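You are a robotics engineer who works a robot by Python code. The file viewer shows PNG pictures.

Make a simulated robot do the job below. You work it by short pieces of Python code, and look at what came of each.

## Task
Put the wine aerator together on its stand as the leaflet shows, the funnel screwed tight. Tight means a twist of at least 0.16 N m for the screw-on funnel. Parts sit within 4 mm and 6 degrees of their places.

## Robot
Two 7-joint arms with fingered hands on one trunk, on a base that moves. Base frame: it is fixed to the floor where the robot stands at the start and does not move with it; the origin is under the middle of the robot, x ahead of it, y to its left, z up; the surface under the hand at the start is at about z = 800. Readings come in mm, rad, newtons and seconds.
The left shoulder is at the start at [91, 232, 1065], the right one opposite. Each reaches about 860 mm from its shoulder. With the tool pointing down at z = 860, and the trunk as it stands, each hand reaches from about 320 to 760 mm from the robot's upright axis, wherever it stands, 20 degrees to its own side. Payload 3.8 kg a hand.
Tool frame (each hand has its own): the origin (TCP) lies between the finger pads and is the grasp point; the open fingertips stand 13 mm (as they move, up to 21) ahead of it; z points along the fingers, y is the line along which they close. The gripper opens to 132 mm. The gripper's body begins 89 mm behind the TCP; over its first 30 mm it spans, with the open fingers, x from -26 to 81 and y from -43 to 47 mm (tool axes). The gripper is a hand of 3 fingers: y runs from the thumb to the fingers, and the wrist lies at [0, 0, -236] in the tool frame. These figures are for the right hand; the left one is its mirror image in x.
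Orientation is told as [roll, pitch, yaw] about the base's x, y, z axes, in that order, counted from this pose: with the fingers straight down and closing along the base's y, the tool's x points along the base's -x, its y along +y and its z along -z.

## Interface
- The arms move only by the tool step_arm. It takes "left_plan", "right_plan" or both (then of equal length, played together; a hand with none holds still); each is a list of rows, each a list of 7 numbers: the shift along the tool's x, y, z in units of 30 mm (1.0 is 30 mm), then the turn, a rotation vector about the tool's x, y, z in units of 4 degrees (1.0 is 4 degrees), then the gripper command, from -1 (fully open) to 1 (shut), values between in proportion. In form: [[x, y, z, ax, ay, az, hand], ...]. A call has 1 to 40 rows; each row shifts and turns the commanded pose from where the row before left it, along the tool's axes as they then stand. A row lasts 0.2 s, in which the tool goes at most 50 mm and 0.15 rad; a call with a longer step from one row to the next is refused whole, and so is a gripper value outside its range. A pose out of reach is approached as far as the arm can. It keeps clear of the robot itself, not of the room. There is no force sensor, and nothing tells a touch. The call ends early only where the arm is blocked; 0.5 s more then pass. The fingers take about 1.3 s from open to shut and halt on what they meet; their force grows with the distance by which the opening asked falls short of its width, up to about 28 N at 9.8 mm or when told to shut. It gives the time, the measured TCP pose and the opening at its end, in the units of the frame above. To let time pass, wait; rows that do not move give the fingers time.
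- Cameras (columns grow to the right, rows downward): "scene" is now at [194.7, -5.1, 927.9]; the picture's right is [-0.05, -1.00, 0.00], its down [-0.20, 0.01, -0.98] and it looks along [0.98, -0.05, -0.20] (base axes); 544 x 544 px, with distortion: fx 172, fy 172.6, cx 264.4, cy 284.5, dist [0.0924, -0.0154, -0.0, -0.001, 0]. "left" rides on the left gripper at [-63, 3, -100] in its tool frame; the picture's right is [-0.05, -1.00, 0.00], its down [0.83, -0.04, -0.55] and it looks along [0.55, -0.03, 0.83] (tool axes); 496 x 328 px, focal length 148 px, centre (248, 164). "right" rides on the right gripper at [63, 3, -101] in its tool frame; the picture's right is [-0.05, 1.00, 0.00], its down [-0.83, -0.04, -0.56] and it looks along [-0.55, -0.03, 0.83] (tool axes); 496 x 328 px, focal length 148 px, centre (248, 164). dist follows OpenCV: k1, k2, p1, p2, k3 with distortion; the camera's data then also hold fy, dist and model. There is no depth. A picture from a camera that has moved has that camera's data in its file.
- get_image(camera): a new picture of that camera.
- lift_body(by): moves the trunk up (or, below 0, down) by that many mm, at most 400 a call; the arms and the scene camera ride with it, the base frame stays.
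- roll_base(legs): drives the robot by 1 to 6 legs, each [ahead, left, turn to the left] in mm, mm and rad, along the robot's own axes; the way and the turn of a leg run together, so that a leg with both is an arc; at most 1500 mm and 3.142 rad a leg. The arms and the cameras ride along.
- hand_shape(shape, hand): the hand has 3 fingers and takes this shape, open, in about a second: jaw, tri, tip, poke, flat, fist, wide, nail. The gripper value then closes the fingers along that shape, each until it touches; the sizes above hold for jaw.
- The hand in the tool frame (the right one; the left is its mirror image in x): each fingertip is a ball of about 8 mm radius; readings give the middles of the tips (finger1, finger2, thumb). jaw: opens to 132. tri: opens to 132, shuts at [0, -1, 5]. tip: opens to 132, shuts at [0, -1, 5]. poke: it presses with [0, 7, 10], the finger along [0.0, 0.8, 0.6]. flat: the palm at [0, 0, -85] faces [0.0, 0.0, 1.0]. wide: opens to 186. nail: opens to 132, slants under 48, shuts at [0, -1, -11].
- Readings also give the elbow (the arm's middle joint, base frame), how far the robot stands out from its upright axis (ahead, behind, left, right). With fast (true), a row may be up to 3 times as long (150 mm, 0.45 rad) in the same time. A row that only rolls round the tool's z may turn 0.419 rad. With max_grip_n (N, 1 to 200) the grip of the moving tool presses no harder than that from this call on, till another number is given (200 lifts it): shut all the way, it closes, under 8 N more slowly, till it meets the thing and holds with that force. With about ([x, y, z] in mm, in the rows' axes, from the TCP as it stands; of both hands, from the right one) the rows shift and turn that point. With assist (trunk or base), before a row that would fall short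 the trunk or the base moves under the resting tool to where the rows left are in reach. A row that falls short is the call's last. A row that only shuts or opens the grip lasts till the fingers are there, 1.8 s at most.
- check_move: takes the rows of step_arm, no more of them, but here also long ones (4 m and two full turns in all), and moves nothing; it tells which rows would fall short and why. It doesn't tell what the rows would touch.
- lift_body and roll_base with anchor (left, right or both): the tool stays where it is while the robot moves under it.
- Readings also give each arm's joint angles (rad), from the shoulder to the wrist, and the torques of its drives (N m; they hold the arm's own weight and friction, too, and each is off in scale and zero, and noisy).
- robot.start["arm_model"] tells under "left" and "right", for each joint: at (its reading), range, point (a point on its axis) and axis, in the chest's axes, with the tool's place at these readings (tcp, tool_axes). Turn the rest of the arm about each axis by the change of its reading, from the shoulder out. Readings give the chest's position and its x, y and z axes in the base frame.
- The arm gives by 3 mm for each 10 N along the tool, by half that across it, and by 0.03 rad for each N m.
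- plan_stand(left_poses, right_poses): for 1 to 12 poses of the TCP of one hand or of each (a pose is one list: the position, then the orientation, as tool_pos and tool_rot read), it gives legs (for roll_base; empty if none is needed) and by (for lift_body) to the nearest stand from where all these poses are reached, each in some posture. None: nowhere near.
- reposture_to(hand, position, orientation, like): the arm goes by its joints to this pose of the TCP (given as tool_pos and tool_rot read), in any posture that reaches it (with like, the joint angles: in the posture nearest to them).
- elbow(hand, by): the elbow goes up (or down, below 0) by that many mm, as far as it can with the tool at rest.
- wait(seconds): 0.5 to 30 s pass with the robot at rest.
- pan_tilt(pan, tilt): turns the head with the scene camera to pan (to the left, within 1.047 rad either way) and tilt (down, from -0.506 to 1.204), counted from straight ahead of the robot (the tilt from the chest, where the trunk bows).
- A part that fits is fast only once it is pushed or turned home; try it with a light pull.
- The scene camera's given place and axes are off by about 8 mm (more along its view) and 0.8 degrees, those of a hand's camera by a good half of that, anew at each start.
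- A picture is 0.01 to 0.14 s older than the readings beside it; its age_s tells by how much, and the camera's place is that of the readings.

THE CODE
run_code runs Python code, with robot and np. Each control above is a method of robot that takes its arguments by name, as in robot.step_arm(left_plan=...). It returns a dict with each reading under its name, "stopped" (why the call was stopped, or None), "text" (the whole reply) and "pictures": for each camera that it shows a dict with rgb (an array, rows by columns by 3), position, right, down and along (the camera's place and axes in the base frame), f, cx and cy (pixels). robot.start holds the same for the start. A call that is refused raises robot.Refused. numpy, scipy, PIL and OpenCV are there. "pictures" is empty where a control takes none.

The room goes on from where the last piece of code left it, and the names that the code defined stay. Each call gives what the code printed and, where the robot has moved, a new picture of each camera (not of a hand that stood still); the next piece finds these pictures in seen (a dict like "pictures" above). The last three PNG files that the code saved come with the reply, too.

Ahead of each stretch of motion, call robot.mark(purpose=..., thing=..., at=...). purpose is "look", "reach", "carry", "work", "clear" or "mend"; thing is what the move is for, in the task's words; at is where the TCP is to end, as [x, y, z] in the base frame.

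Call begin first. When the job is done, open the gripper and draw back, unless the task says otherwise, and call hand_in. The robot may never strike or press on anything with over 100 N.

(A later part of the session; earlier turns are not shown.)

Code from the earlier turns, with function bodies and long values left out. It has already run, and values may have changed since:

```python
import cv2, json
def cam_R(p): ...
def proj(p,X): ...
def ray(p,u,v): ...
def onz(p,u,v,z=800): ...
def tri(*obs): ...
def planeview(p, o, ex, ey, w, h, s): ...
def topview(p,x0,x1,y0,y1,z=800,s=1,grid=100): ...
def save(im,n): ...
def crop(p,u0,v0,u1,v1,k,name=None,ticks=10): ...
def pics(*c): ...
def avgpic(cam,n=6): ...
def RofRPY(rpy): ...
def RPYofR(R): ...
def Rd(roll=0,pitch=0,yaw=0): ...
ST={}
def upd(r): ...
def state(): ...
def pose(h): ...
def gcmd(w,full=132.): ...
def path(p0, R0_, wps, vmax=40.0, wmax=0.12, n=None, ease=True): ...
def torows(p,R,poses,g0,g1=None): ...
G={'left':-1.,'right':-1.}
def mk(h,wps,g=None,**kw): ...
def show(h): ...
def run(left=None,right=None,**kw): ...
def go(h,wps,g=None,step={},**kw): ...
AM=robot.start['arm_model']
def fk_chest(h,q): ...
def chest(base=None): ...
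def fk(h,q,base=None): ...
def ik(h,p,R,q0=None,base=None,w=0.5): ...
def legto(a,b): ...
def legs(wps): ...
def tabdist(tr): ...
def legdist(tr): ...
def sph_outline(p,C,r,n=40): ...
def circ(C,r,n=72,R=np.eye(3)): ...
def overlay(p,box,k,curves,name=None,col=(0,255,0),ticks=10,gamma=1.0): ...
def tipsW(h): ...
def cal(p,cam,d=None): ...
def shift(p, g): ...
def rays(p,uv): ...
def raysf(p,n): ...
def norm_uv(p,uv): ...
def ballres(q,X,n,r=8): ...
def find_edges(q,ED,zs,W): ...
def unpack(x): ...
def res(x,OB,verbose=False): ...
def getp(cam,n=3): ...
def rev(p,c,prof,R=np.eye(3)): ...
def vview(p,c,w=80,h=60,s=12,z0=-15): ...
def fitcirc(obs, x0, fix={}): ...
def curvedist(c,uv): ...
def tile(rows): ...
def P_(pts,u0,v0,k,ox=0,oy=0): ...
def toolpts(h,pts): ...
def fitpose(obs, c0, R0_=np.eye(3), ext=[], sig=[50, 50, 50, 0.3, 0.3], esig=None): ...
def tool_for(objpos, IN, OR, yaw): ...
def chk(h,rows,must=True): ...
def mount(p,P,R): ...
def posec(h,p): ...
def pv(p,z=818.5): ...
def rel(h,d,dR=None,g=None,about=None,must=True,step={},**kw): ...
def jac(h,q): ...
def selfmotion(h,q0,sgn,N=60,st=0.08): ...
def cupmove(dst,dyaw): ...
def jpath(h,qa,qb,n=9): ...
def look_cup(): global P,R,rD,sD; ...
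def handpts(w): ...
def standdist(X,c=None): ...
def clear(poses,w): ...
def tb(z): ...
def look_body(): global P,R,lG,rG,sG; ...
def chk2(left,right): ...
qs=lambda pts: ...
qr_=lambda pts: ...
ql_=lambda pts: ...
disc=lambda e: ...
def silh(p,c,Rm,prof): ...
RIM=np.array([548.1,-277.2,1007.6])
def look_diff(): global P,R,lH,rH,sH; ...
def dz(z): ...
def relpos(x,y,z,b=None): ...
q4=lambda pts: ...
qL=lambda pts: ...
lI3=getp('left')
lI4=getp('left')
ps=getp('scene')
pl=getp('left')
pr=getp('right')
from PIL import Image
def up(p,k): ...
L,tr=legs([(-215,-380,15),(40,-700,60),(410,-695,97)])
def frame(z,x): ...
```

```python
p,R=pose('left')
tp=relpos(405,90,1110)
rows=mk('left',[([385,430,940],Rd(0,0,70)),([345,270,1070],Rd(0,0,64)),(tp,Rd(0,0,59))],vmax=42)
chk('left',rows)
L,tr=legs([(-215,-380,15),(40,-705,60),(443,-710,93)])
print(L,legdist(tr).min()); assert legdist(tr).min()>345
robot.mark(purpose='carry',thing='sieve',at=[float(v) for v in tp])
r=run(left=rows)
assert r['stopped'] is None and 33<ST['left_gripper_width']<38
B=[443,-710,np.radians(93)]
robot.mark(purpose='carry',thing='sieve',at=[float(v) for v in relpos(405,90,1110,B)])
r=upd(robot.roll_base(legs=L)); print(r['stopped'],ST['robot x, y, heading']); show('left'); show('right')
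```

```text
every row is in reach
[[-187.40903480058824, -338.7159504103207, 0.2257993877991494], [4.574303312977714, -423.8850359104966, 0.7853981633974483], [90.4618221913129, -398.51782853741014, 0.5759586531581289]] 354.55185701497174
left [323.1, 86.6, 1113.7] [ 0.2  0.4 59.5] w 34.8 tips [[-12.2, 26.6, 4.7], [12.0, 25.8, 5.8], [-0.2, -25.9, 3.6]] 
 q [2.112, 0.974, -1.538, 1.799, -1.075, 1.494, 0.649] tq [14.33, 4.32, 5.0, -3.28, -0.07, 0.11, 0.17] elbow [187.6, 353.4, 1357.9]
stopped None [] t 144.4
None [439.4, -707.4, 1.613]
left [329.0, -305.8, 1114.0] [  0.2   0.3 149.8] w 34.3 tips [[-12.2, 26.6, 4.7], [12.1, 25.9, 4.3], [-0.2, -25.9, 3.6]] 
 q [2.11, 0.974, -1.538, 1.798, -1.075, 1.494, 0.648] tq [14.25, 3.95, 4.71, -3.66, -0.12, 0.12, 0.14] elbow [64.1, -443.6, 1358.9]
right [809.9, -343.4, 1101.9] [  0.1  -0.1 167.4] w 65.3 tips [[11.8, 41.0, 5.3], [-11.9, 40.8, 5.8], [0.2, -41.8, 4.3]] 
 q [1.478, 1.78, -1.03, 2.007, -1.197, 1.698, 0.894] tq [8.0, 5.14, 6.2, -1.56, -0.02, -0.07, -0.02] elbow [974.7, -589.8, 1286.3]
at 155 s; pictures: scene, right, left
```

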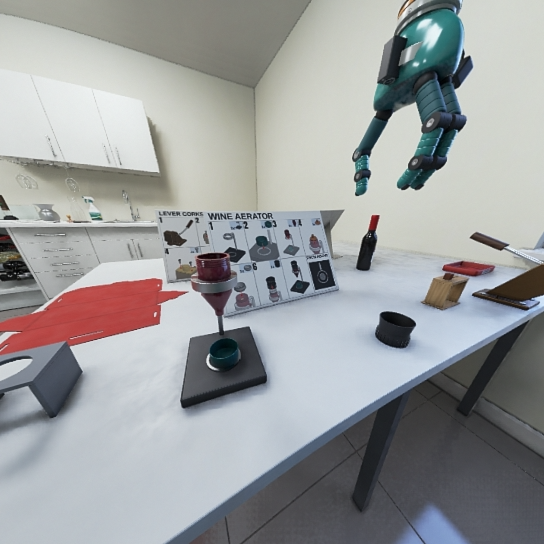

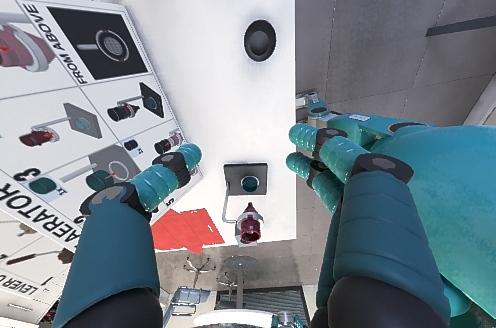

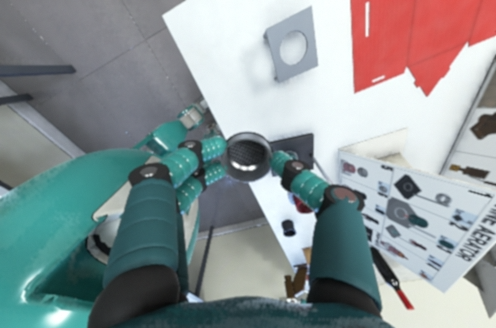

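```python
ps=getp('scene'); pl=getp('left'); pr=getp('right')
print(proj(ps,RIM),proj(pr,RIM),proj(pl,RIM), ps['position'])
```

```text
[212.42 254.99] [250.45 235.48] [306.57 205.96] [ 486.69 -527.67 1066.13]
at 155 s; pictures: none, as the robot has not moved
```

```python
def around(p,X,w,h,dv=0):
    u,v=proj(p,X); u=int(u); v=int(v)+dv; return (max(u-w,0),max(v-h,0),u+w,v+h)
prof=[(23.5,0),(20.5,0),(33.5,978-1007.6),(33.5,964-1007.6)]
a=overlay(ps,around(ps,RIM,32,40,20),10,rev(ps,RIM,prof),gamma=0.8)
b=overlay(pr,around(pr,RIM,26,33,-10),12,rev(pr,RIM,prof),gamma=0.8)
save(tile([[a,b]]),'a.png')
print(around(ps,RIM,32,40,20),around(pr,RIM,26,33,-10))
a=crop(ps,364,298,428,358,10); b=crop(pr,234,12,286,68,11)
save(tile([[a,b]]),'b.png')
save(crop(ps,200,205,345,320,10,ticks=0),'c.png')
```

```text
(180, 234, 244, 314) (224, 192, 276, 258)
at 155 s; pictures: a.png, b.png, c.png
```

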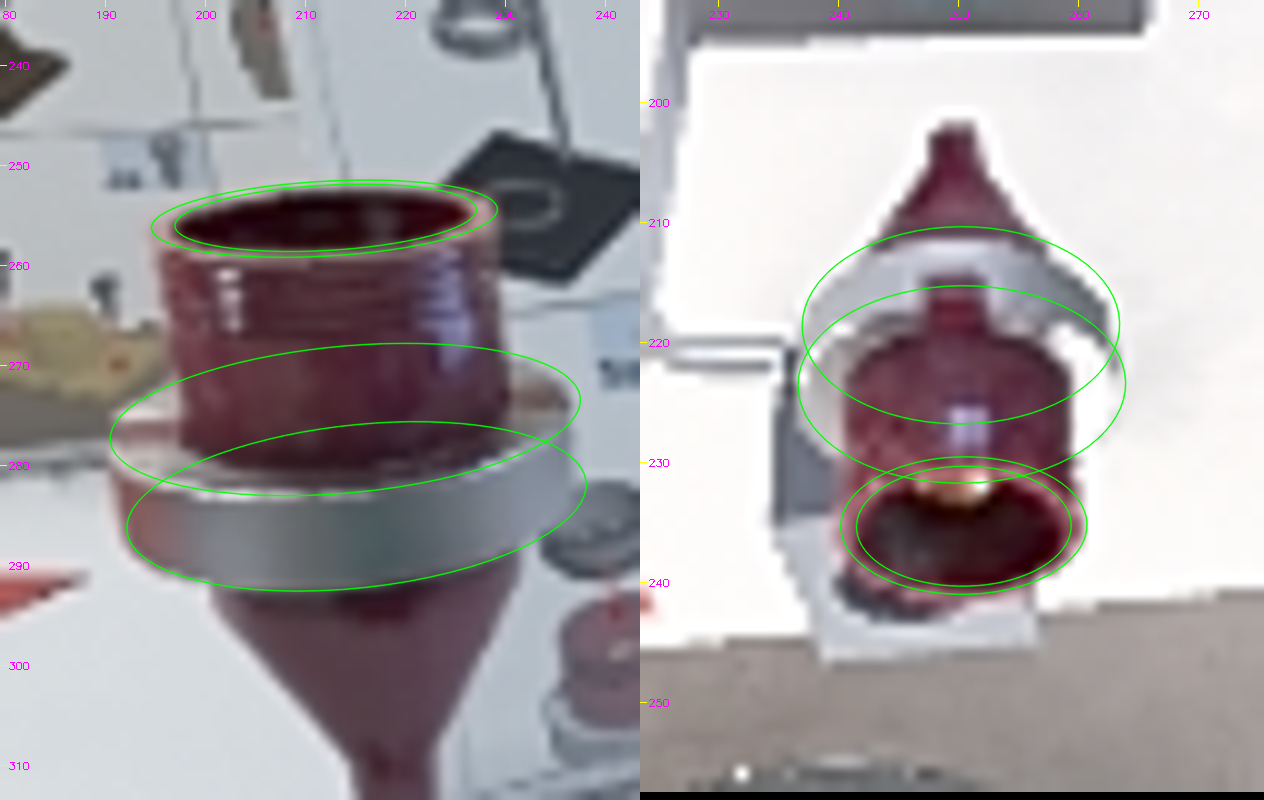

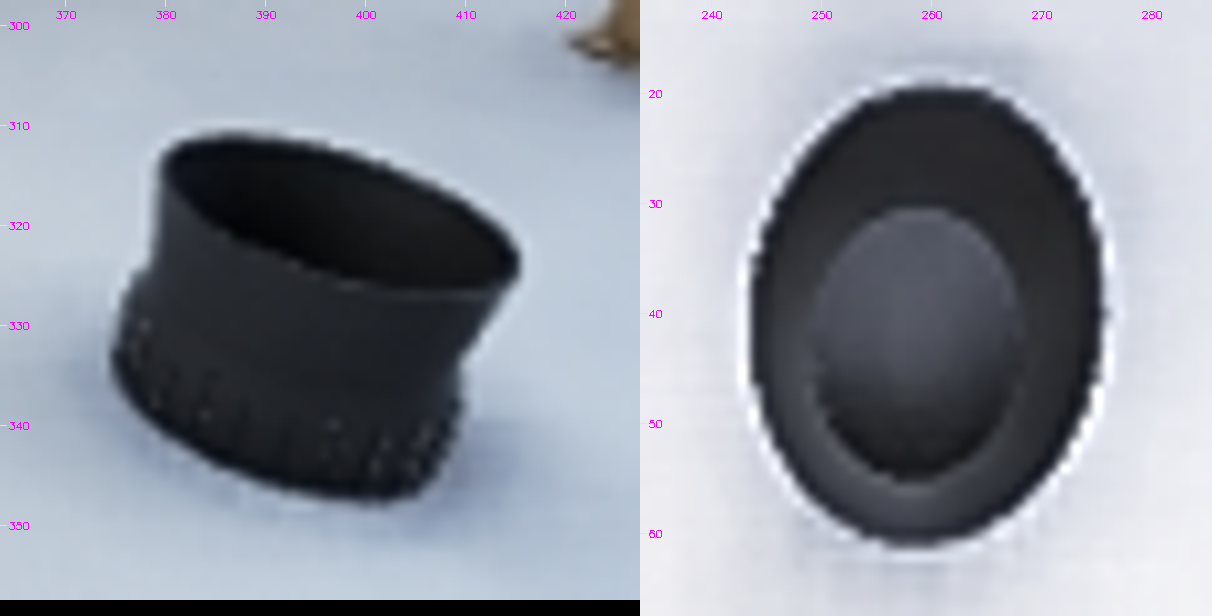

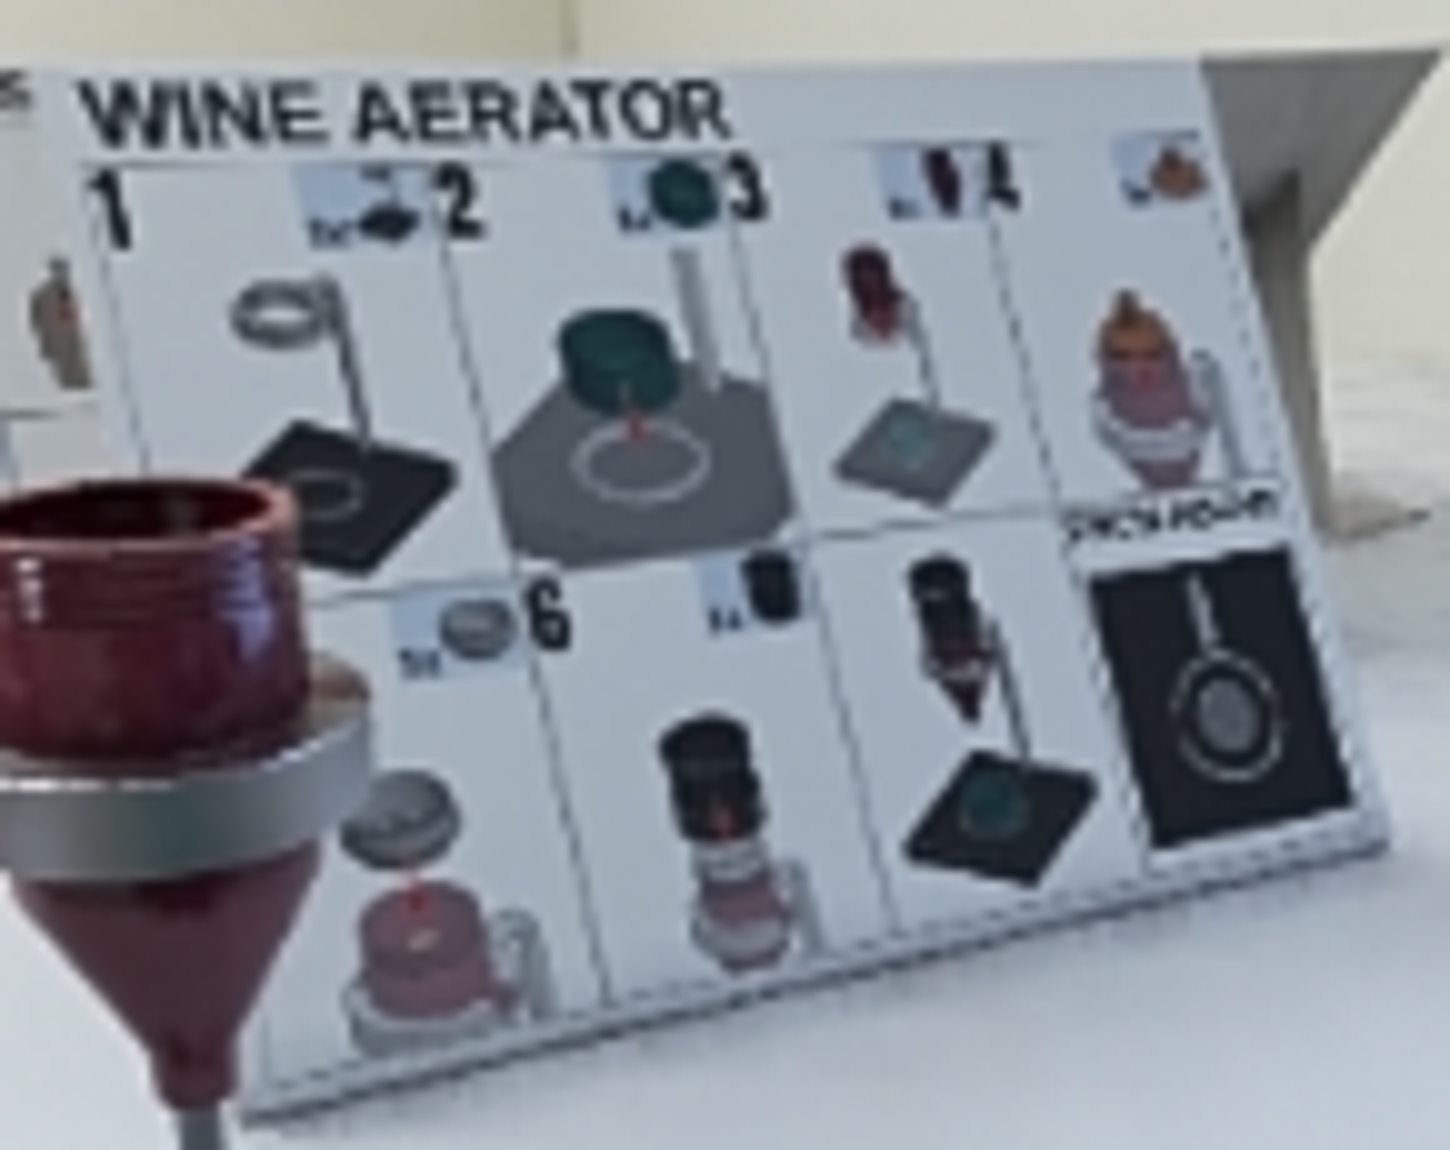

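```python
RIM=np.array([547.8,-277.5,1007.3])
tp=np.array([547.8,-277.3,1036.])
rows=mk('left',[([470,-287,1085],Rd(0,0,150)),([540,-278,1056],Rd(0,0,150)),(tp,Rd(0,0,150))],vmax=32)
chk('left',rows)
robot.mark(purpose='carry',thing='sieve',at=[547.8,-277.3,1018.])
r=run(left=rows)
ps=getp('scene'); pl=getp('left'); pr=getp('right')
def views(gam=0.8):
    a=crop(dict(ps,rgb=(255*(ps['rgb']/255.)**gam).astype(np.uint8)),182,218,246,288,10)
    b=crop(pr,228,214,274,264,14)
    c=crop(pl,208,112,288,192,8)
    save(tile([[a,b,c]]),'a.png')
views()
```

```text
every row is in reach
left [550.6, -277.3, 1035.2] [ -0.1  -0.1 149.8] w 34.3 tips [[-12.2, 26.6, 4.7], [12.1, 25.9, 4.3], [-0.2, -25.9, 3.6]] 
 q [2.089, 0.267, -1.569, 1.203, -1.126, 1.412, 0.731] tq [16.1, 8.48, 4.2, -3.18, -0.17, 0.12, 0.21] elbow [277.4, -391.9, 1303.9]
stopped None [] t 157.8
at 158 s; pictures: scene, left, a.png
```

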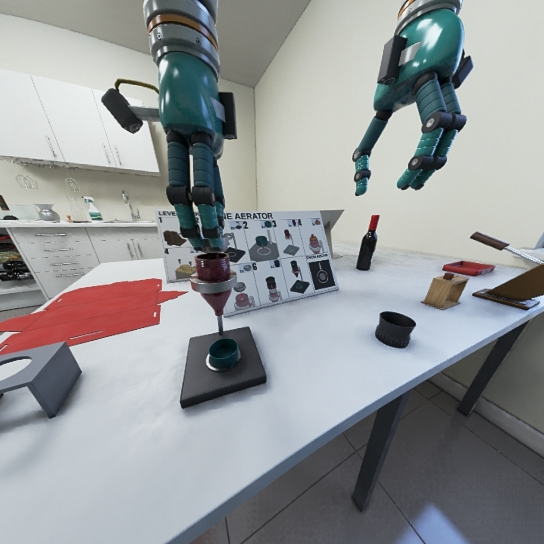

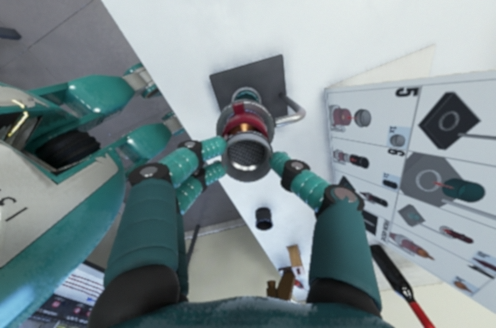

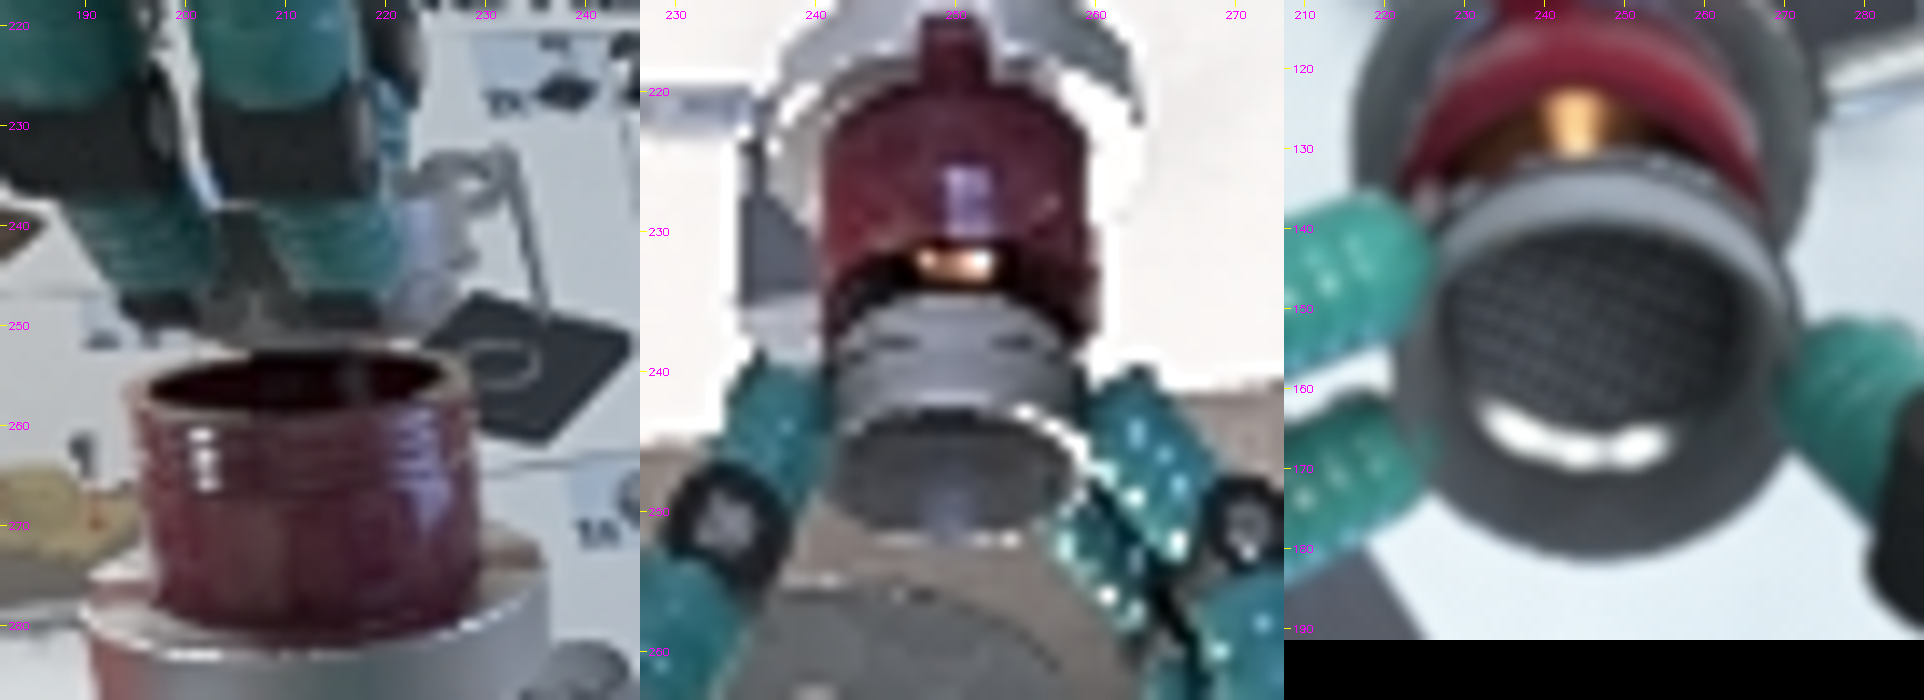

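```python
def two(p,box,k,c1,prof1,c2,prof2,gam=0.7,R2=np.eye(3)):
    im=overlay(p,box,k,rev(p,c1,prof1),gamma=gam)
    u0,v0=box[:2]
    for c in rev(p,c2,prof2,R2):
        q=((np.array(c)-[u0,v0]+.5)*k*16).astype(np.int32); cv2.polylines(im,[q.reshape(-1,1,2)],False,(255,255,0),1,cv2.LINE_AA,4)
    return im
SP=[(21.5,0),(23,-10),(19,-20)]
pc,Rc=posec('left',pl); print(pc,ST['left_tool_pos'], ps['position'],pr['position'])
S0=np.array([548.,-277.5,1035.])
a=two(ps,(186,228,238,272),18,RIM,[(23.5,0)],S0,SP)
b=two(pr,(234,224,266,258),24,RIM,[(23.5,0)],S0,SP)
save(tile([[a,b]]),'a.png')
c=two(pl,(208,102,288,192),11,RIM,[(23.5,0),(20.5,0),(33.5,-29.3)],S0,SP)
save(c,'b.png')
save(tile([[overlay(ps,(186,228,238,272),18,[],gamma=0.6),overlay(pr,(234,224,266,258),24,[],gamma=0.8)]]),'c.png')
```

```text
[ 551.16 -275.72 1034.53] [550.6, -277.3, 1035.2] [ 487.59 -527.47 1066.03] [ 862.99 -361.43 1197.06]
at 158 s; pictures: a.png, b.png, c.png
```

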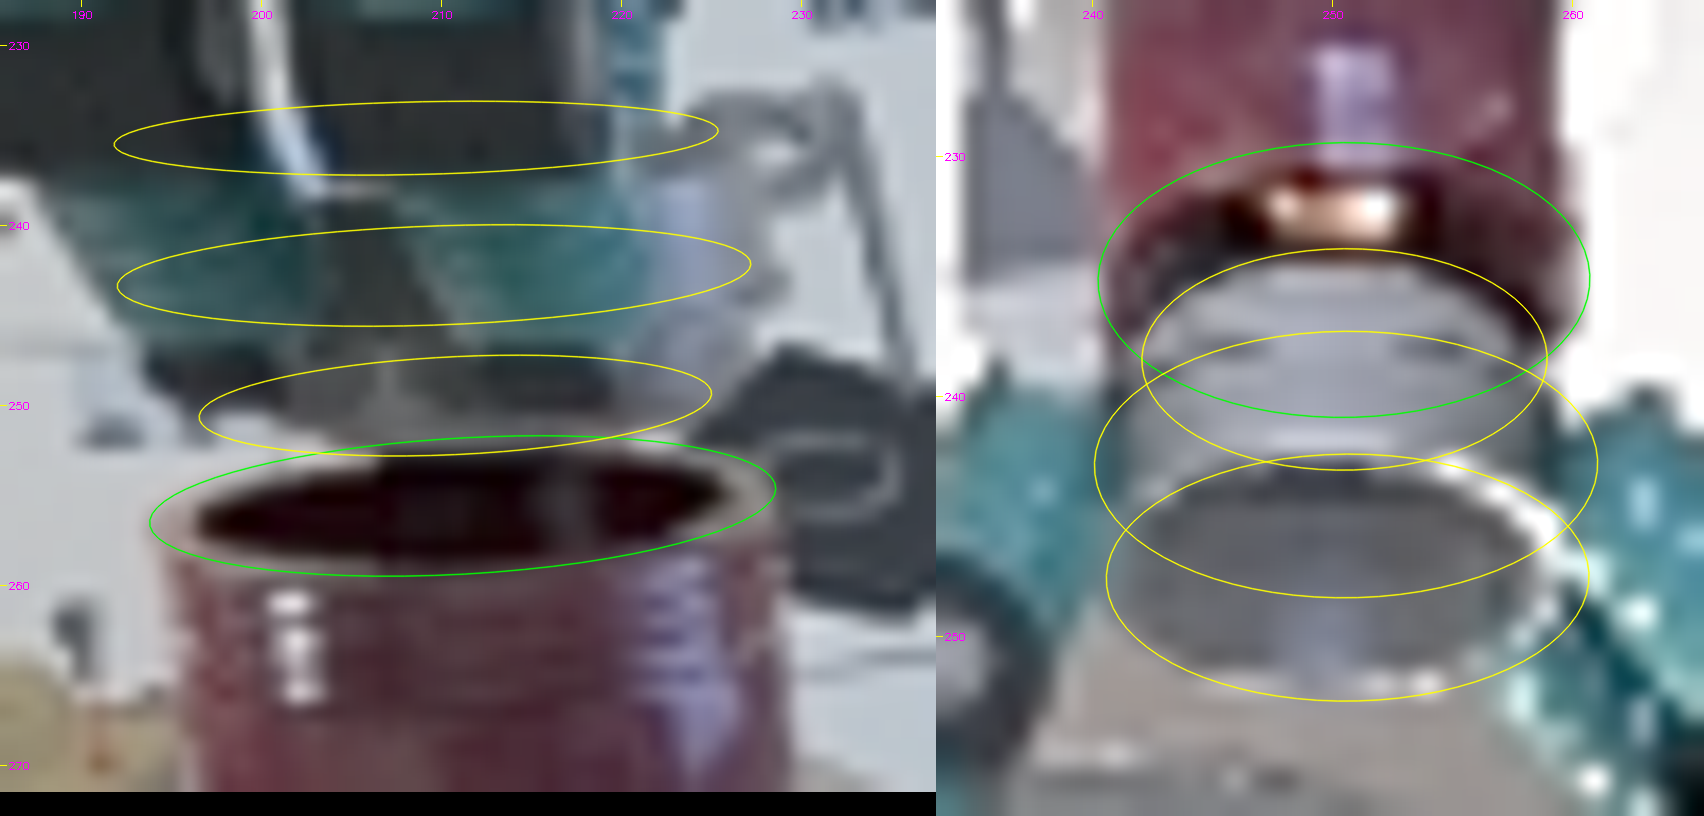

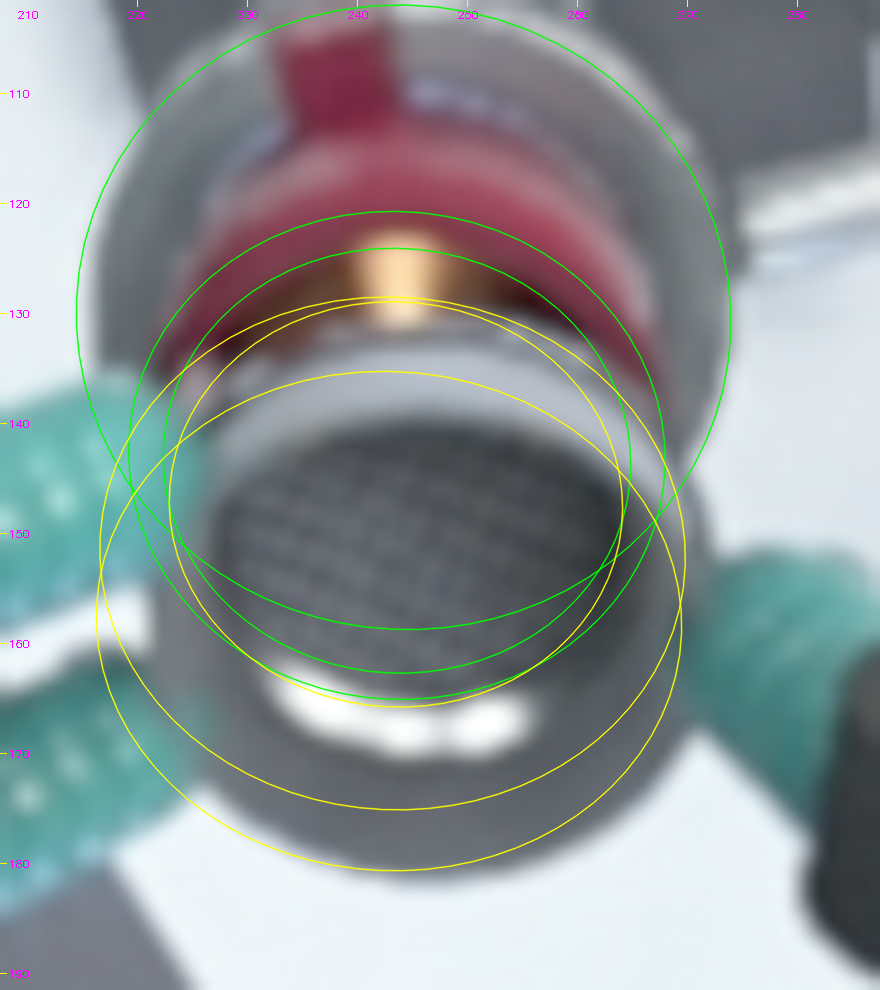

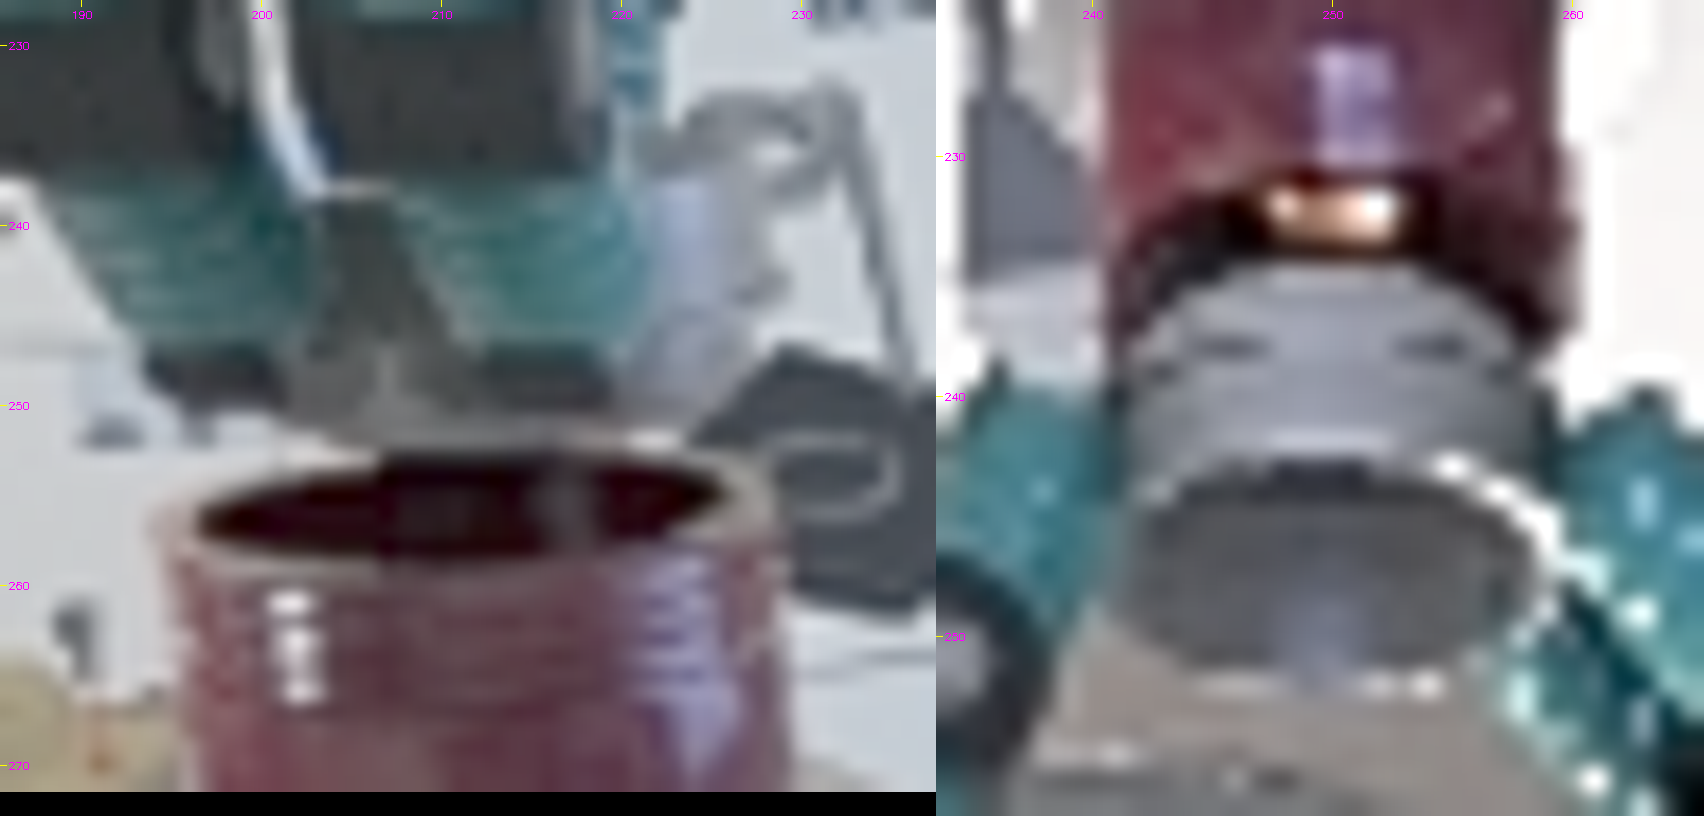

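```python
p,R=pose('left')
rows=torows(p,R,[(p+[-0.6,-1.1,-3],R),(p+[-0.7,-1.2,-6],R),(p+[-0.7,-1.2,-9],R)],G['left'])
chk('left',rows); r=run(left=rows)
ps=getp('scene'); pl=getp('left'); pr=getp('right')
def views():
    save(tile([[overlay(ps,(186,228,238,276),13,[],gamma=0.6),overlay(pr,(234,220,266,256),17,[],gamma=0.8),overlay(pl,(208,108,288,192),8,[],gamma=0.8)]]),'a.png')
views()
```

```text
every row is in reach
left [548.0, -279.9, 1026.5] [ -0.1  -0.1 149.8] w 34.3 tips [[-12.2, 26.6, 4.7], [12.1, 25.9, 4.3], [-0.2, -25.9, 3.6]] 
 q [2.077, 0.272, -1.576, 1.23, -1.136, 1.391, 0.747] tq [15.84, 8.27, 4.27, -3.15, -0.09, 0.13, 0.13] elbow [276.3, -394.6, 1302.6]
stopped None [] t 158.9
at 159 s; pictures: scene, left, a.png
```

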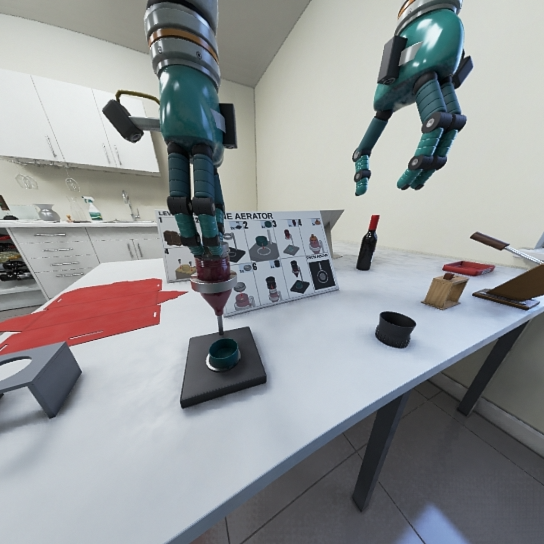

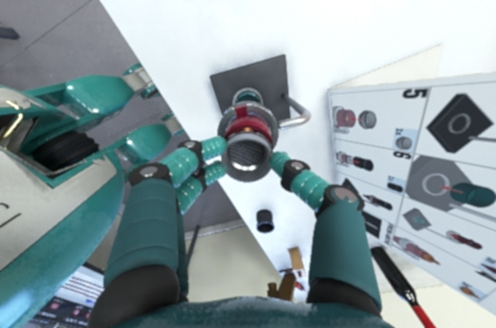

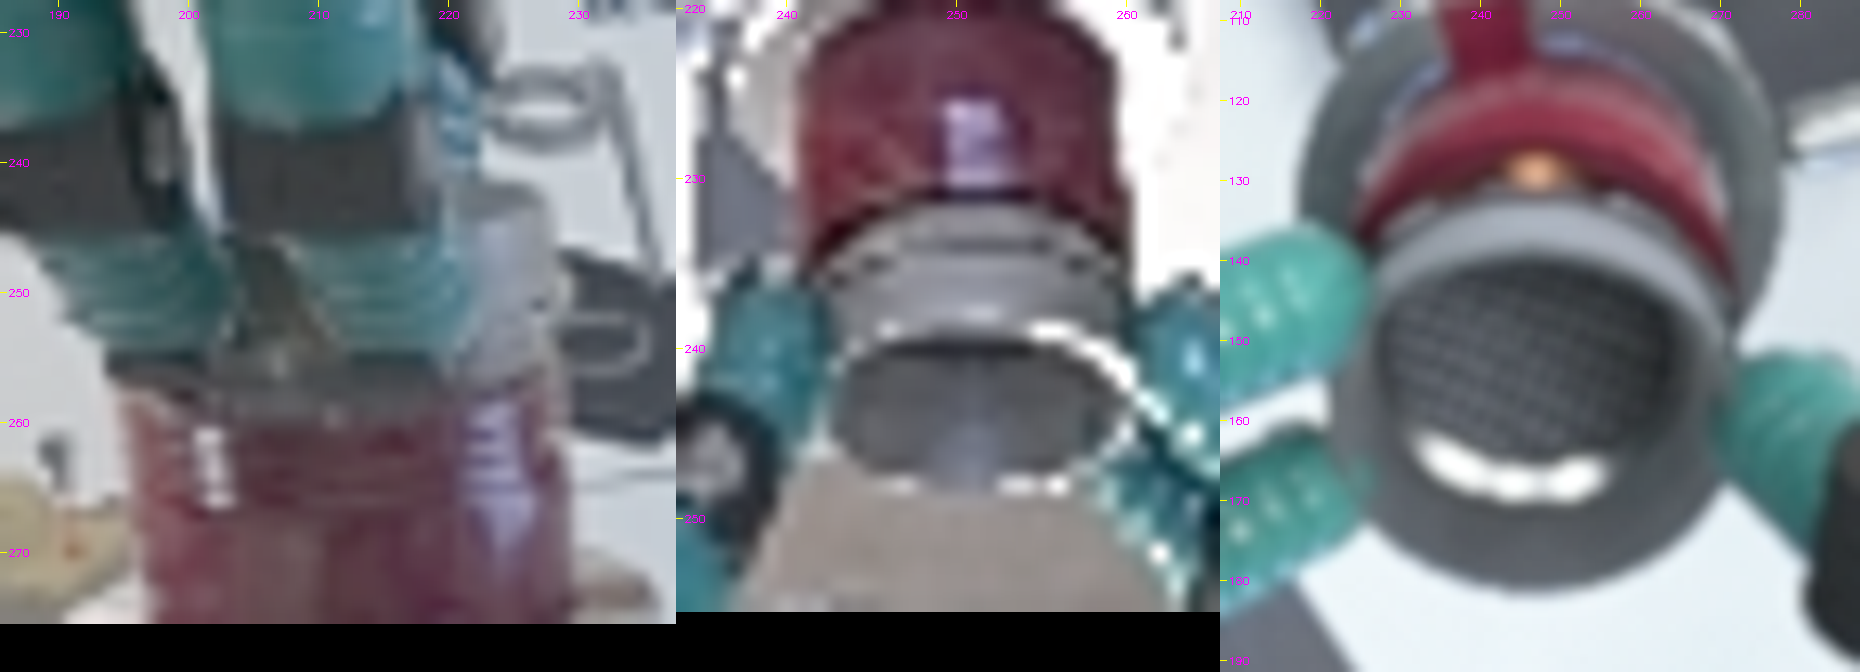

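```python
import os,glob
print(os.getcwd()); 
fs=sorted(glob.glob('*'),key=os.path.getmtime); print(len(fs),fs[-60:])
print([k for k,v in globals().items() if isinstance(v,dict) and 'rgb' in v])
pl8=getp('left',8); pr8=getp('right',8); ps8=getp('scene',8)
save(crop(pl8,325,90,425,175,14,ticks=0),'a.png')
save(crop(pr8,0,0,200,260,5,ticks=0),'b.png')
save(crop(ps8,226,255,292,318,16,ticks=0),'c.png')
```

```text
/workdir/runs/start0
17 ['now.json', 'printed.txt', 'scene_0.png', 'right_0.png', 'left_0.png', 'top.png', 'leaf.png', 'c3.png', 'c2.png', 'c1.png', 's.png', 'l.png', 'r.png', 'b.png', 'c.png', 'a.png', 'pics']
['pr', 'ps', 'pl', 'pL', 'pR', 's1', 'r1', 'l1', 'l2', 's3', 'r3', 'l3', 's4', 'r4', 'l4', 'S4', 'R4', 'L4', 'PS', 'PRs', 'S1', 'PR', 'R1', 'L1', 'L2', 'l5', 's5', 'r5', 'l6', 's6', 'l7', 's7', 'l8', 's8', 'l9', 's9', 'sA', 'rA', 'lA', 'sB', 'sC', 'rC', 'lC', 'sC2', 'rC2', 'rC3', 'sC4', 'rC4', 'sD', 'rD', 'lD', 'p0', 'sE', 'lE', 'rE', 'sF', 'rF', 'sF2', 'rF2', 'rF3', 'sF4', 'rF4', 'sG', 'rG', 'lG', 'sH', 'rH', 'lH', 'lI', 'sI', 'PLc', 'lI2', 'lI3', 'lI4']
at 159 s; pictures: a.png, b.png, c.png
```

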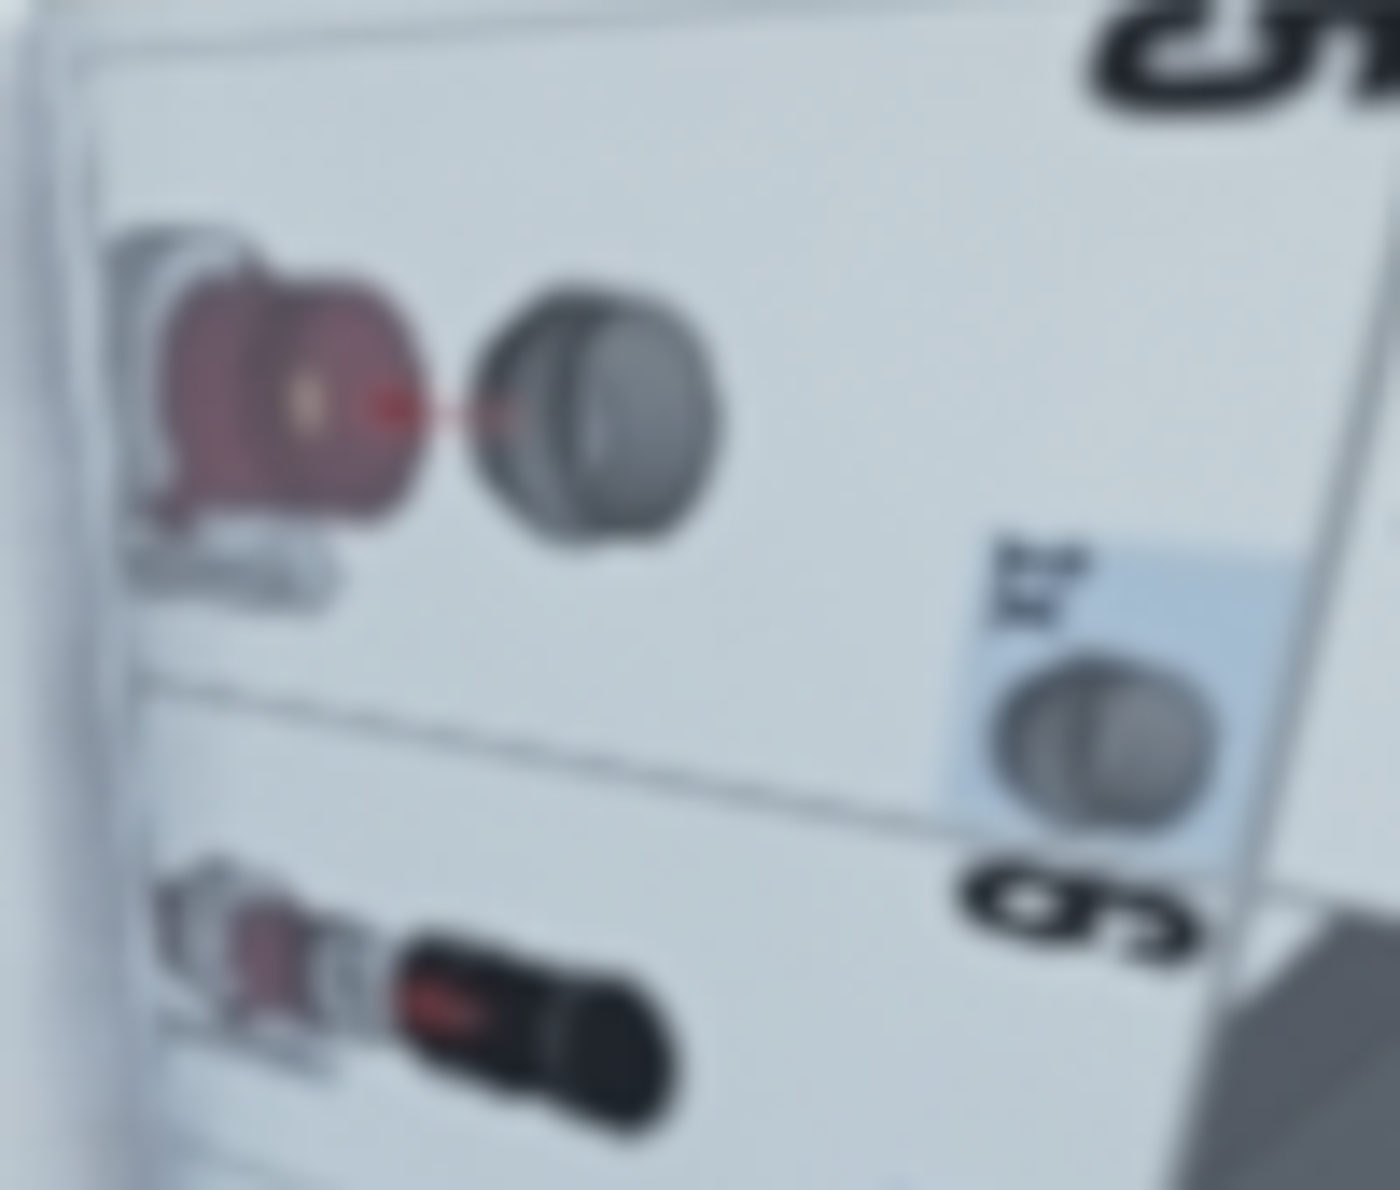

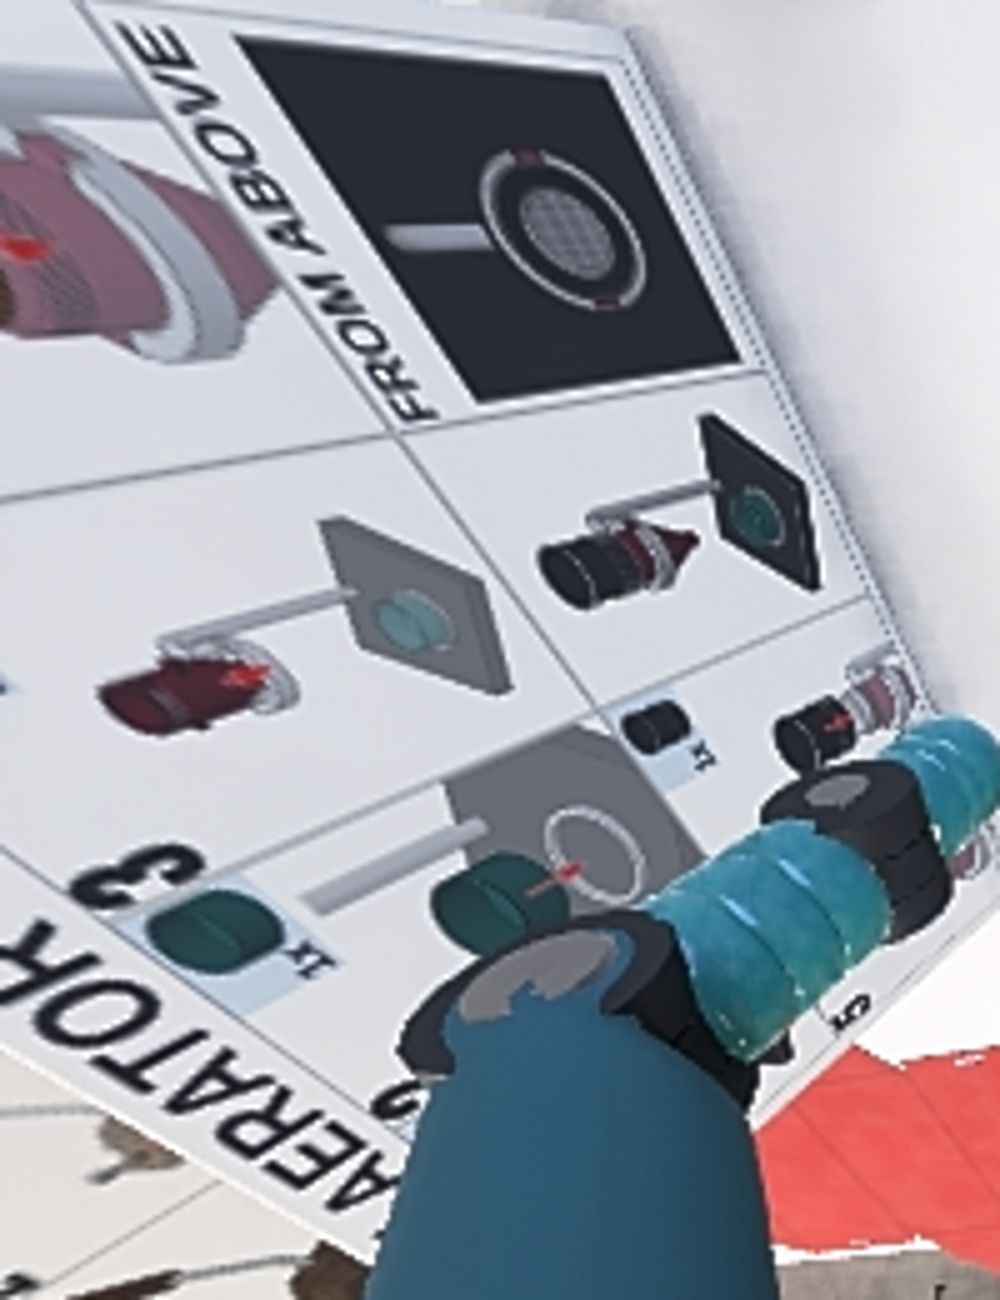

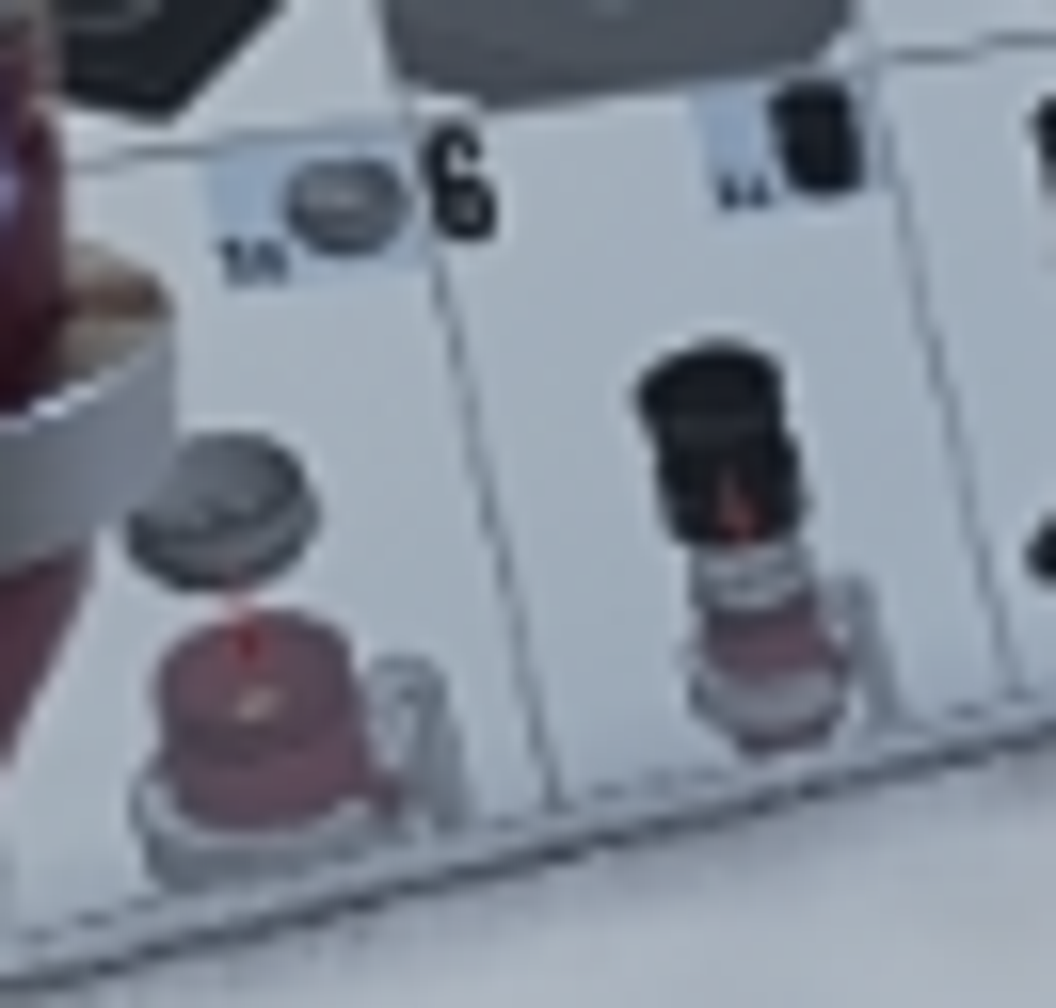

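```python
SP=[(20.3,0),(22.5,-12.5),(22.5,-15)]
S0=np.array([547.5,-278.8,1025.])
a=two(ps8,(186,232,238,272),18,RIM,[(23.5,0)],S0,SP)
b=two(pr8,(234,222,266,252),24,RIM,[(23.5,0)],S0,SP)
save(tile([[a,b],[overlay(ps8,(186,232,238,272),18,[],gamma=0.6),overlay(pr8,(234,222,266,252),24,[],gamma=0.8)]]),'a.png')
c=two(pl8,(208,102,288,192),10,RIM,[(23.5,0),(20.5,0),(33.5,-29.3)],S0,SP)
save(tile([[c,overlay(pl8,(208,102,288,192),10,[],gamma=0.8)]]),'b.png')
```

```text
at 159 s; pictures: a.png, b.png
```

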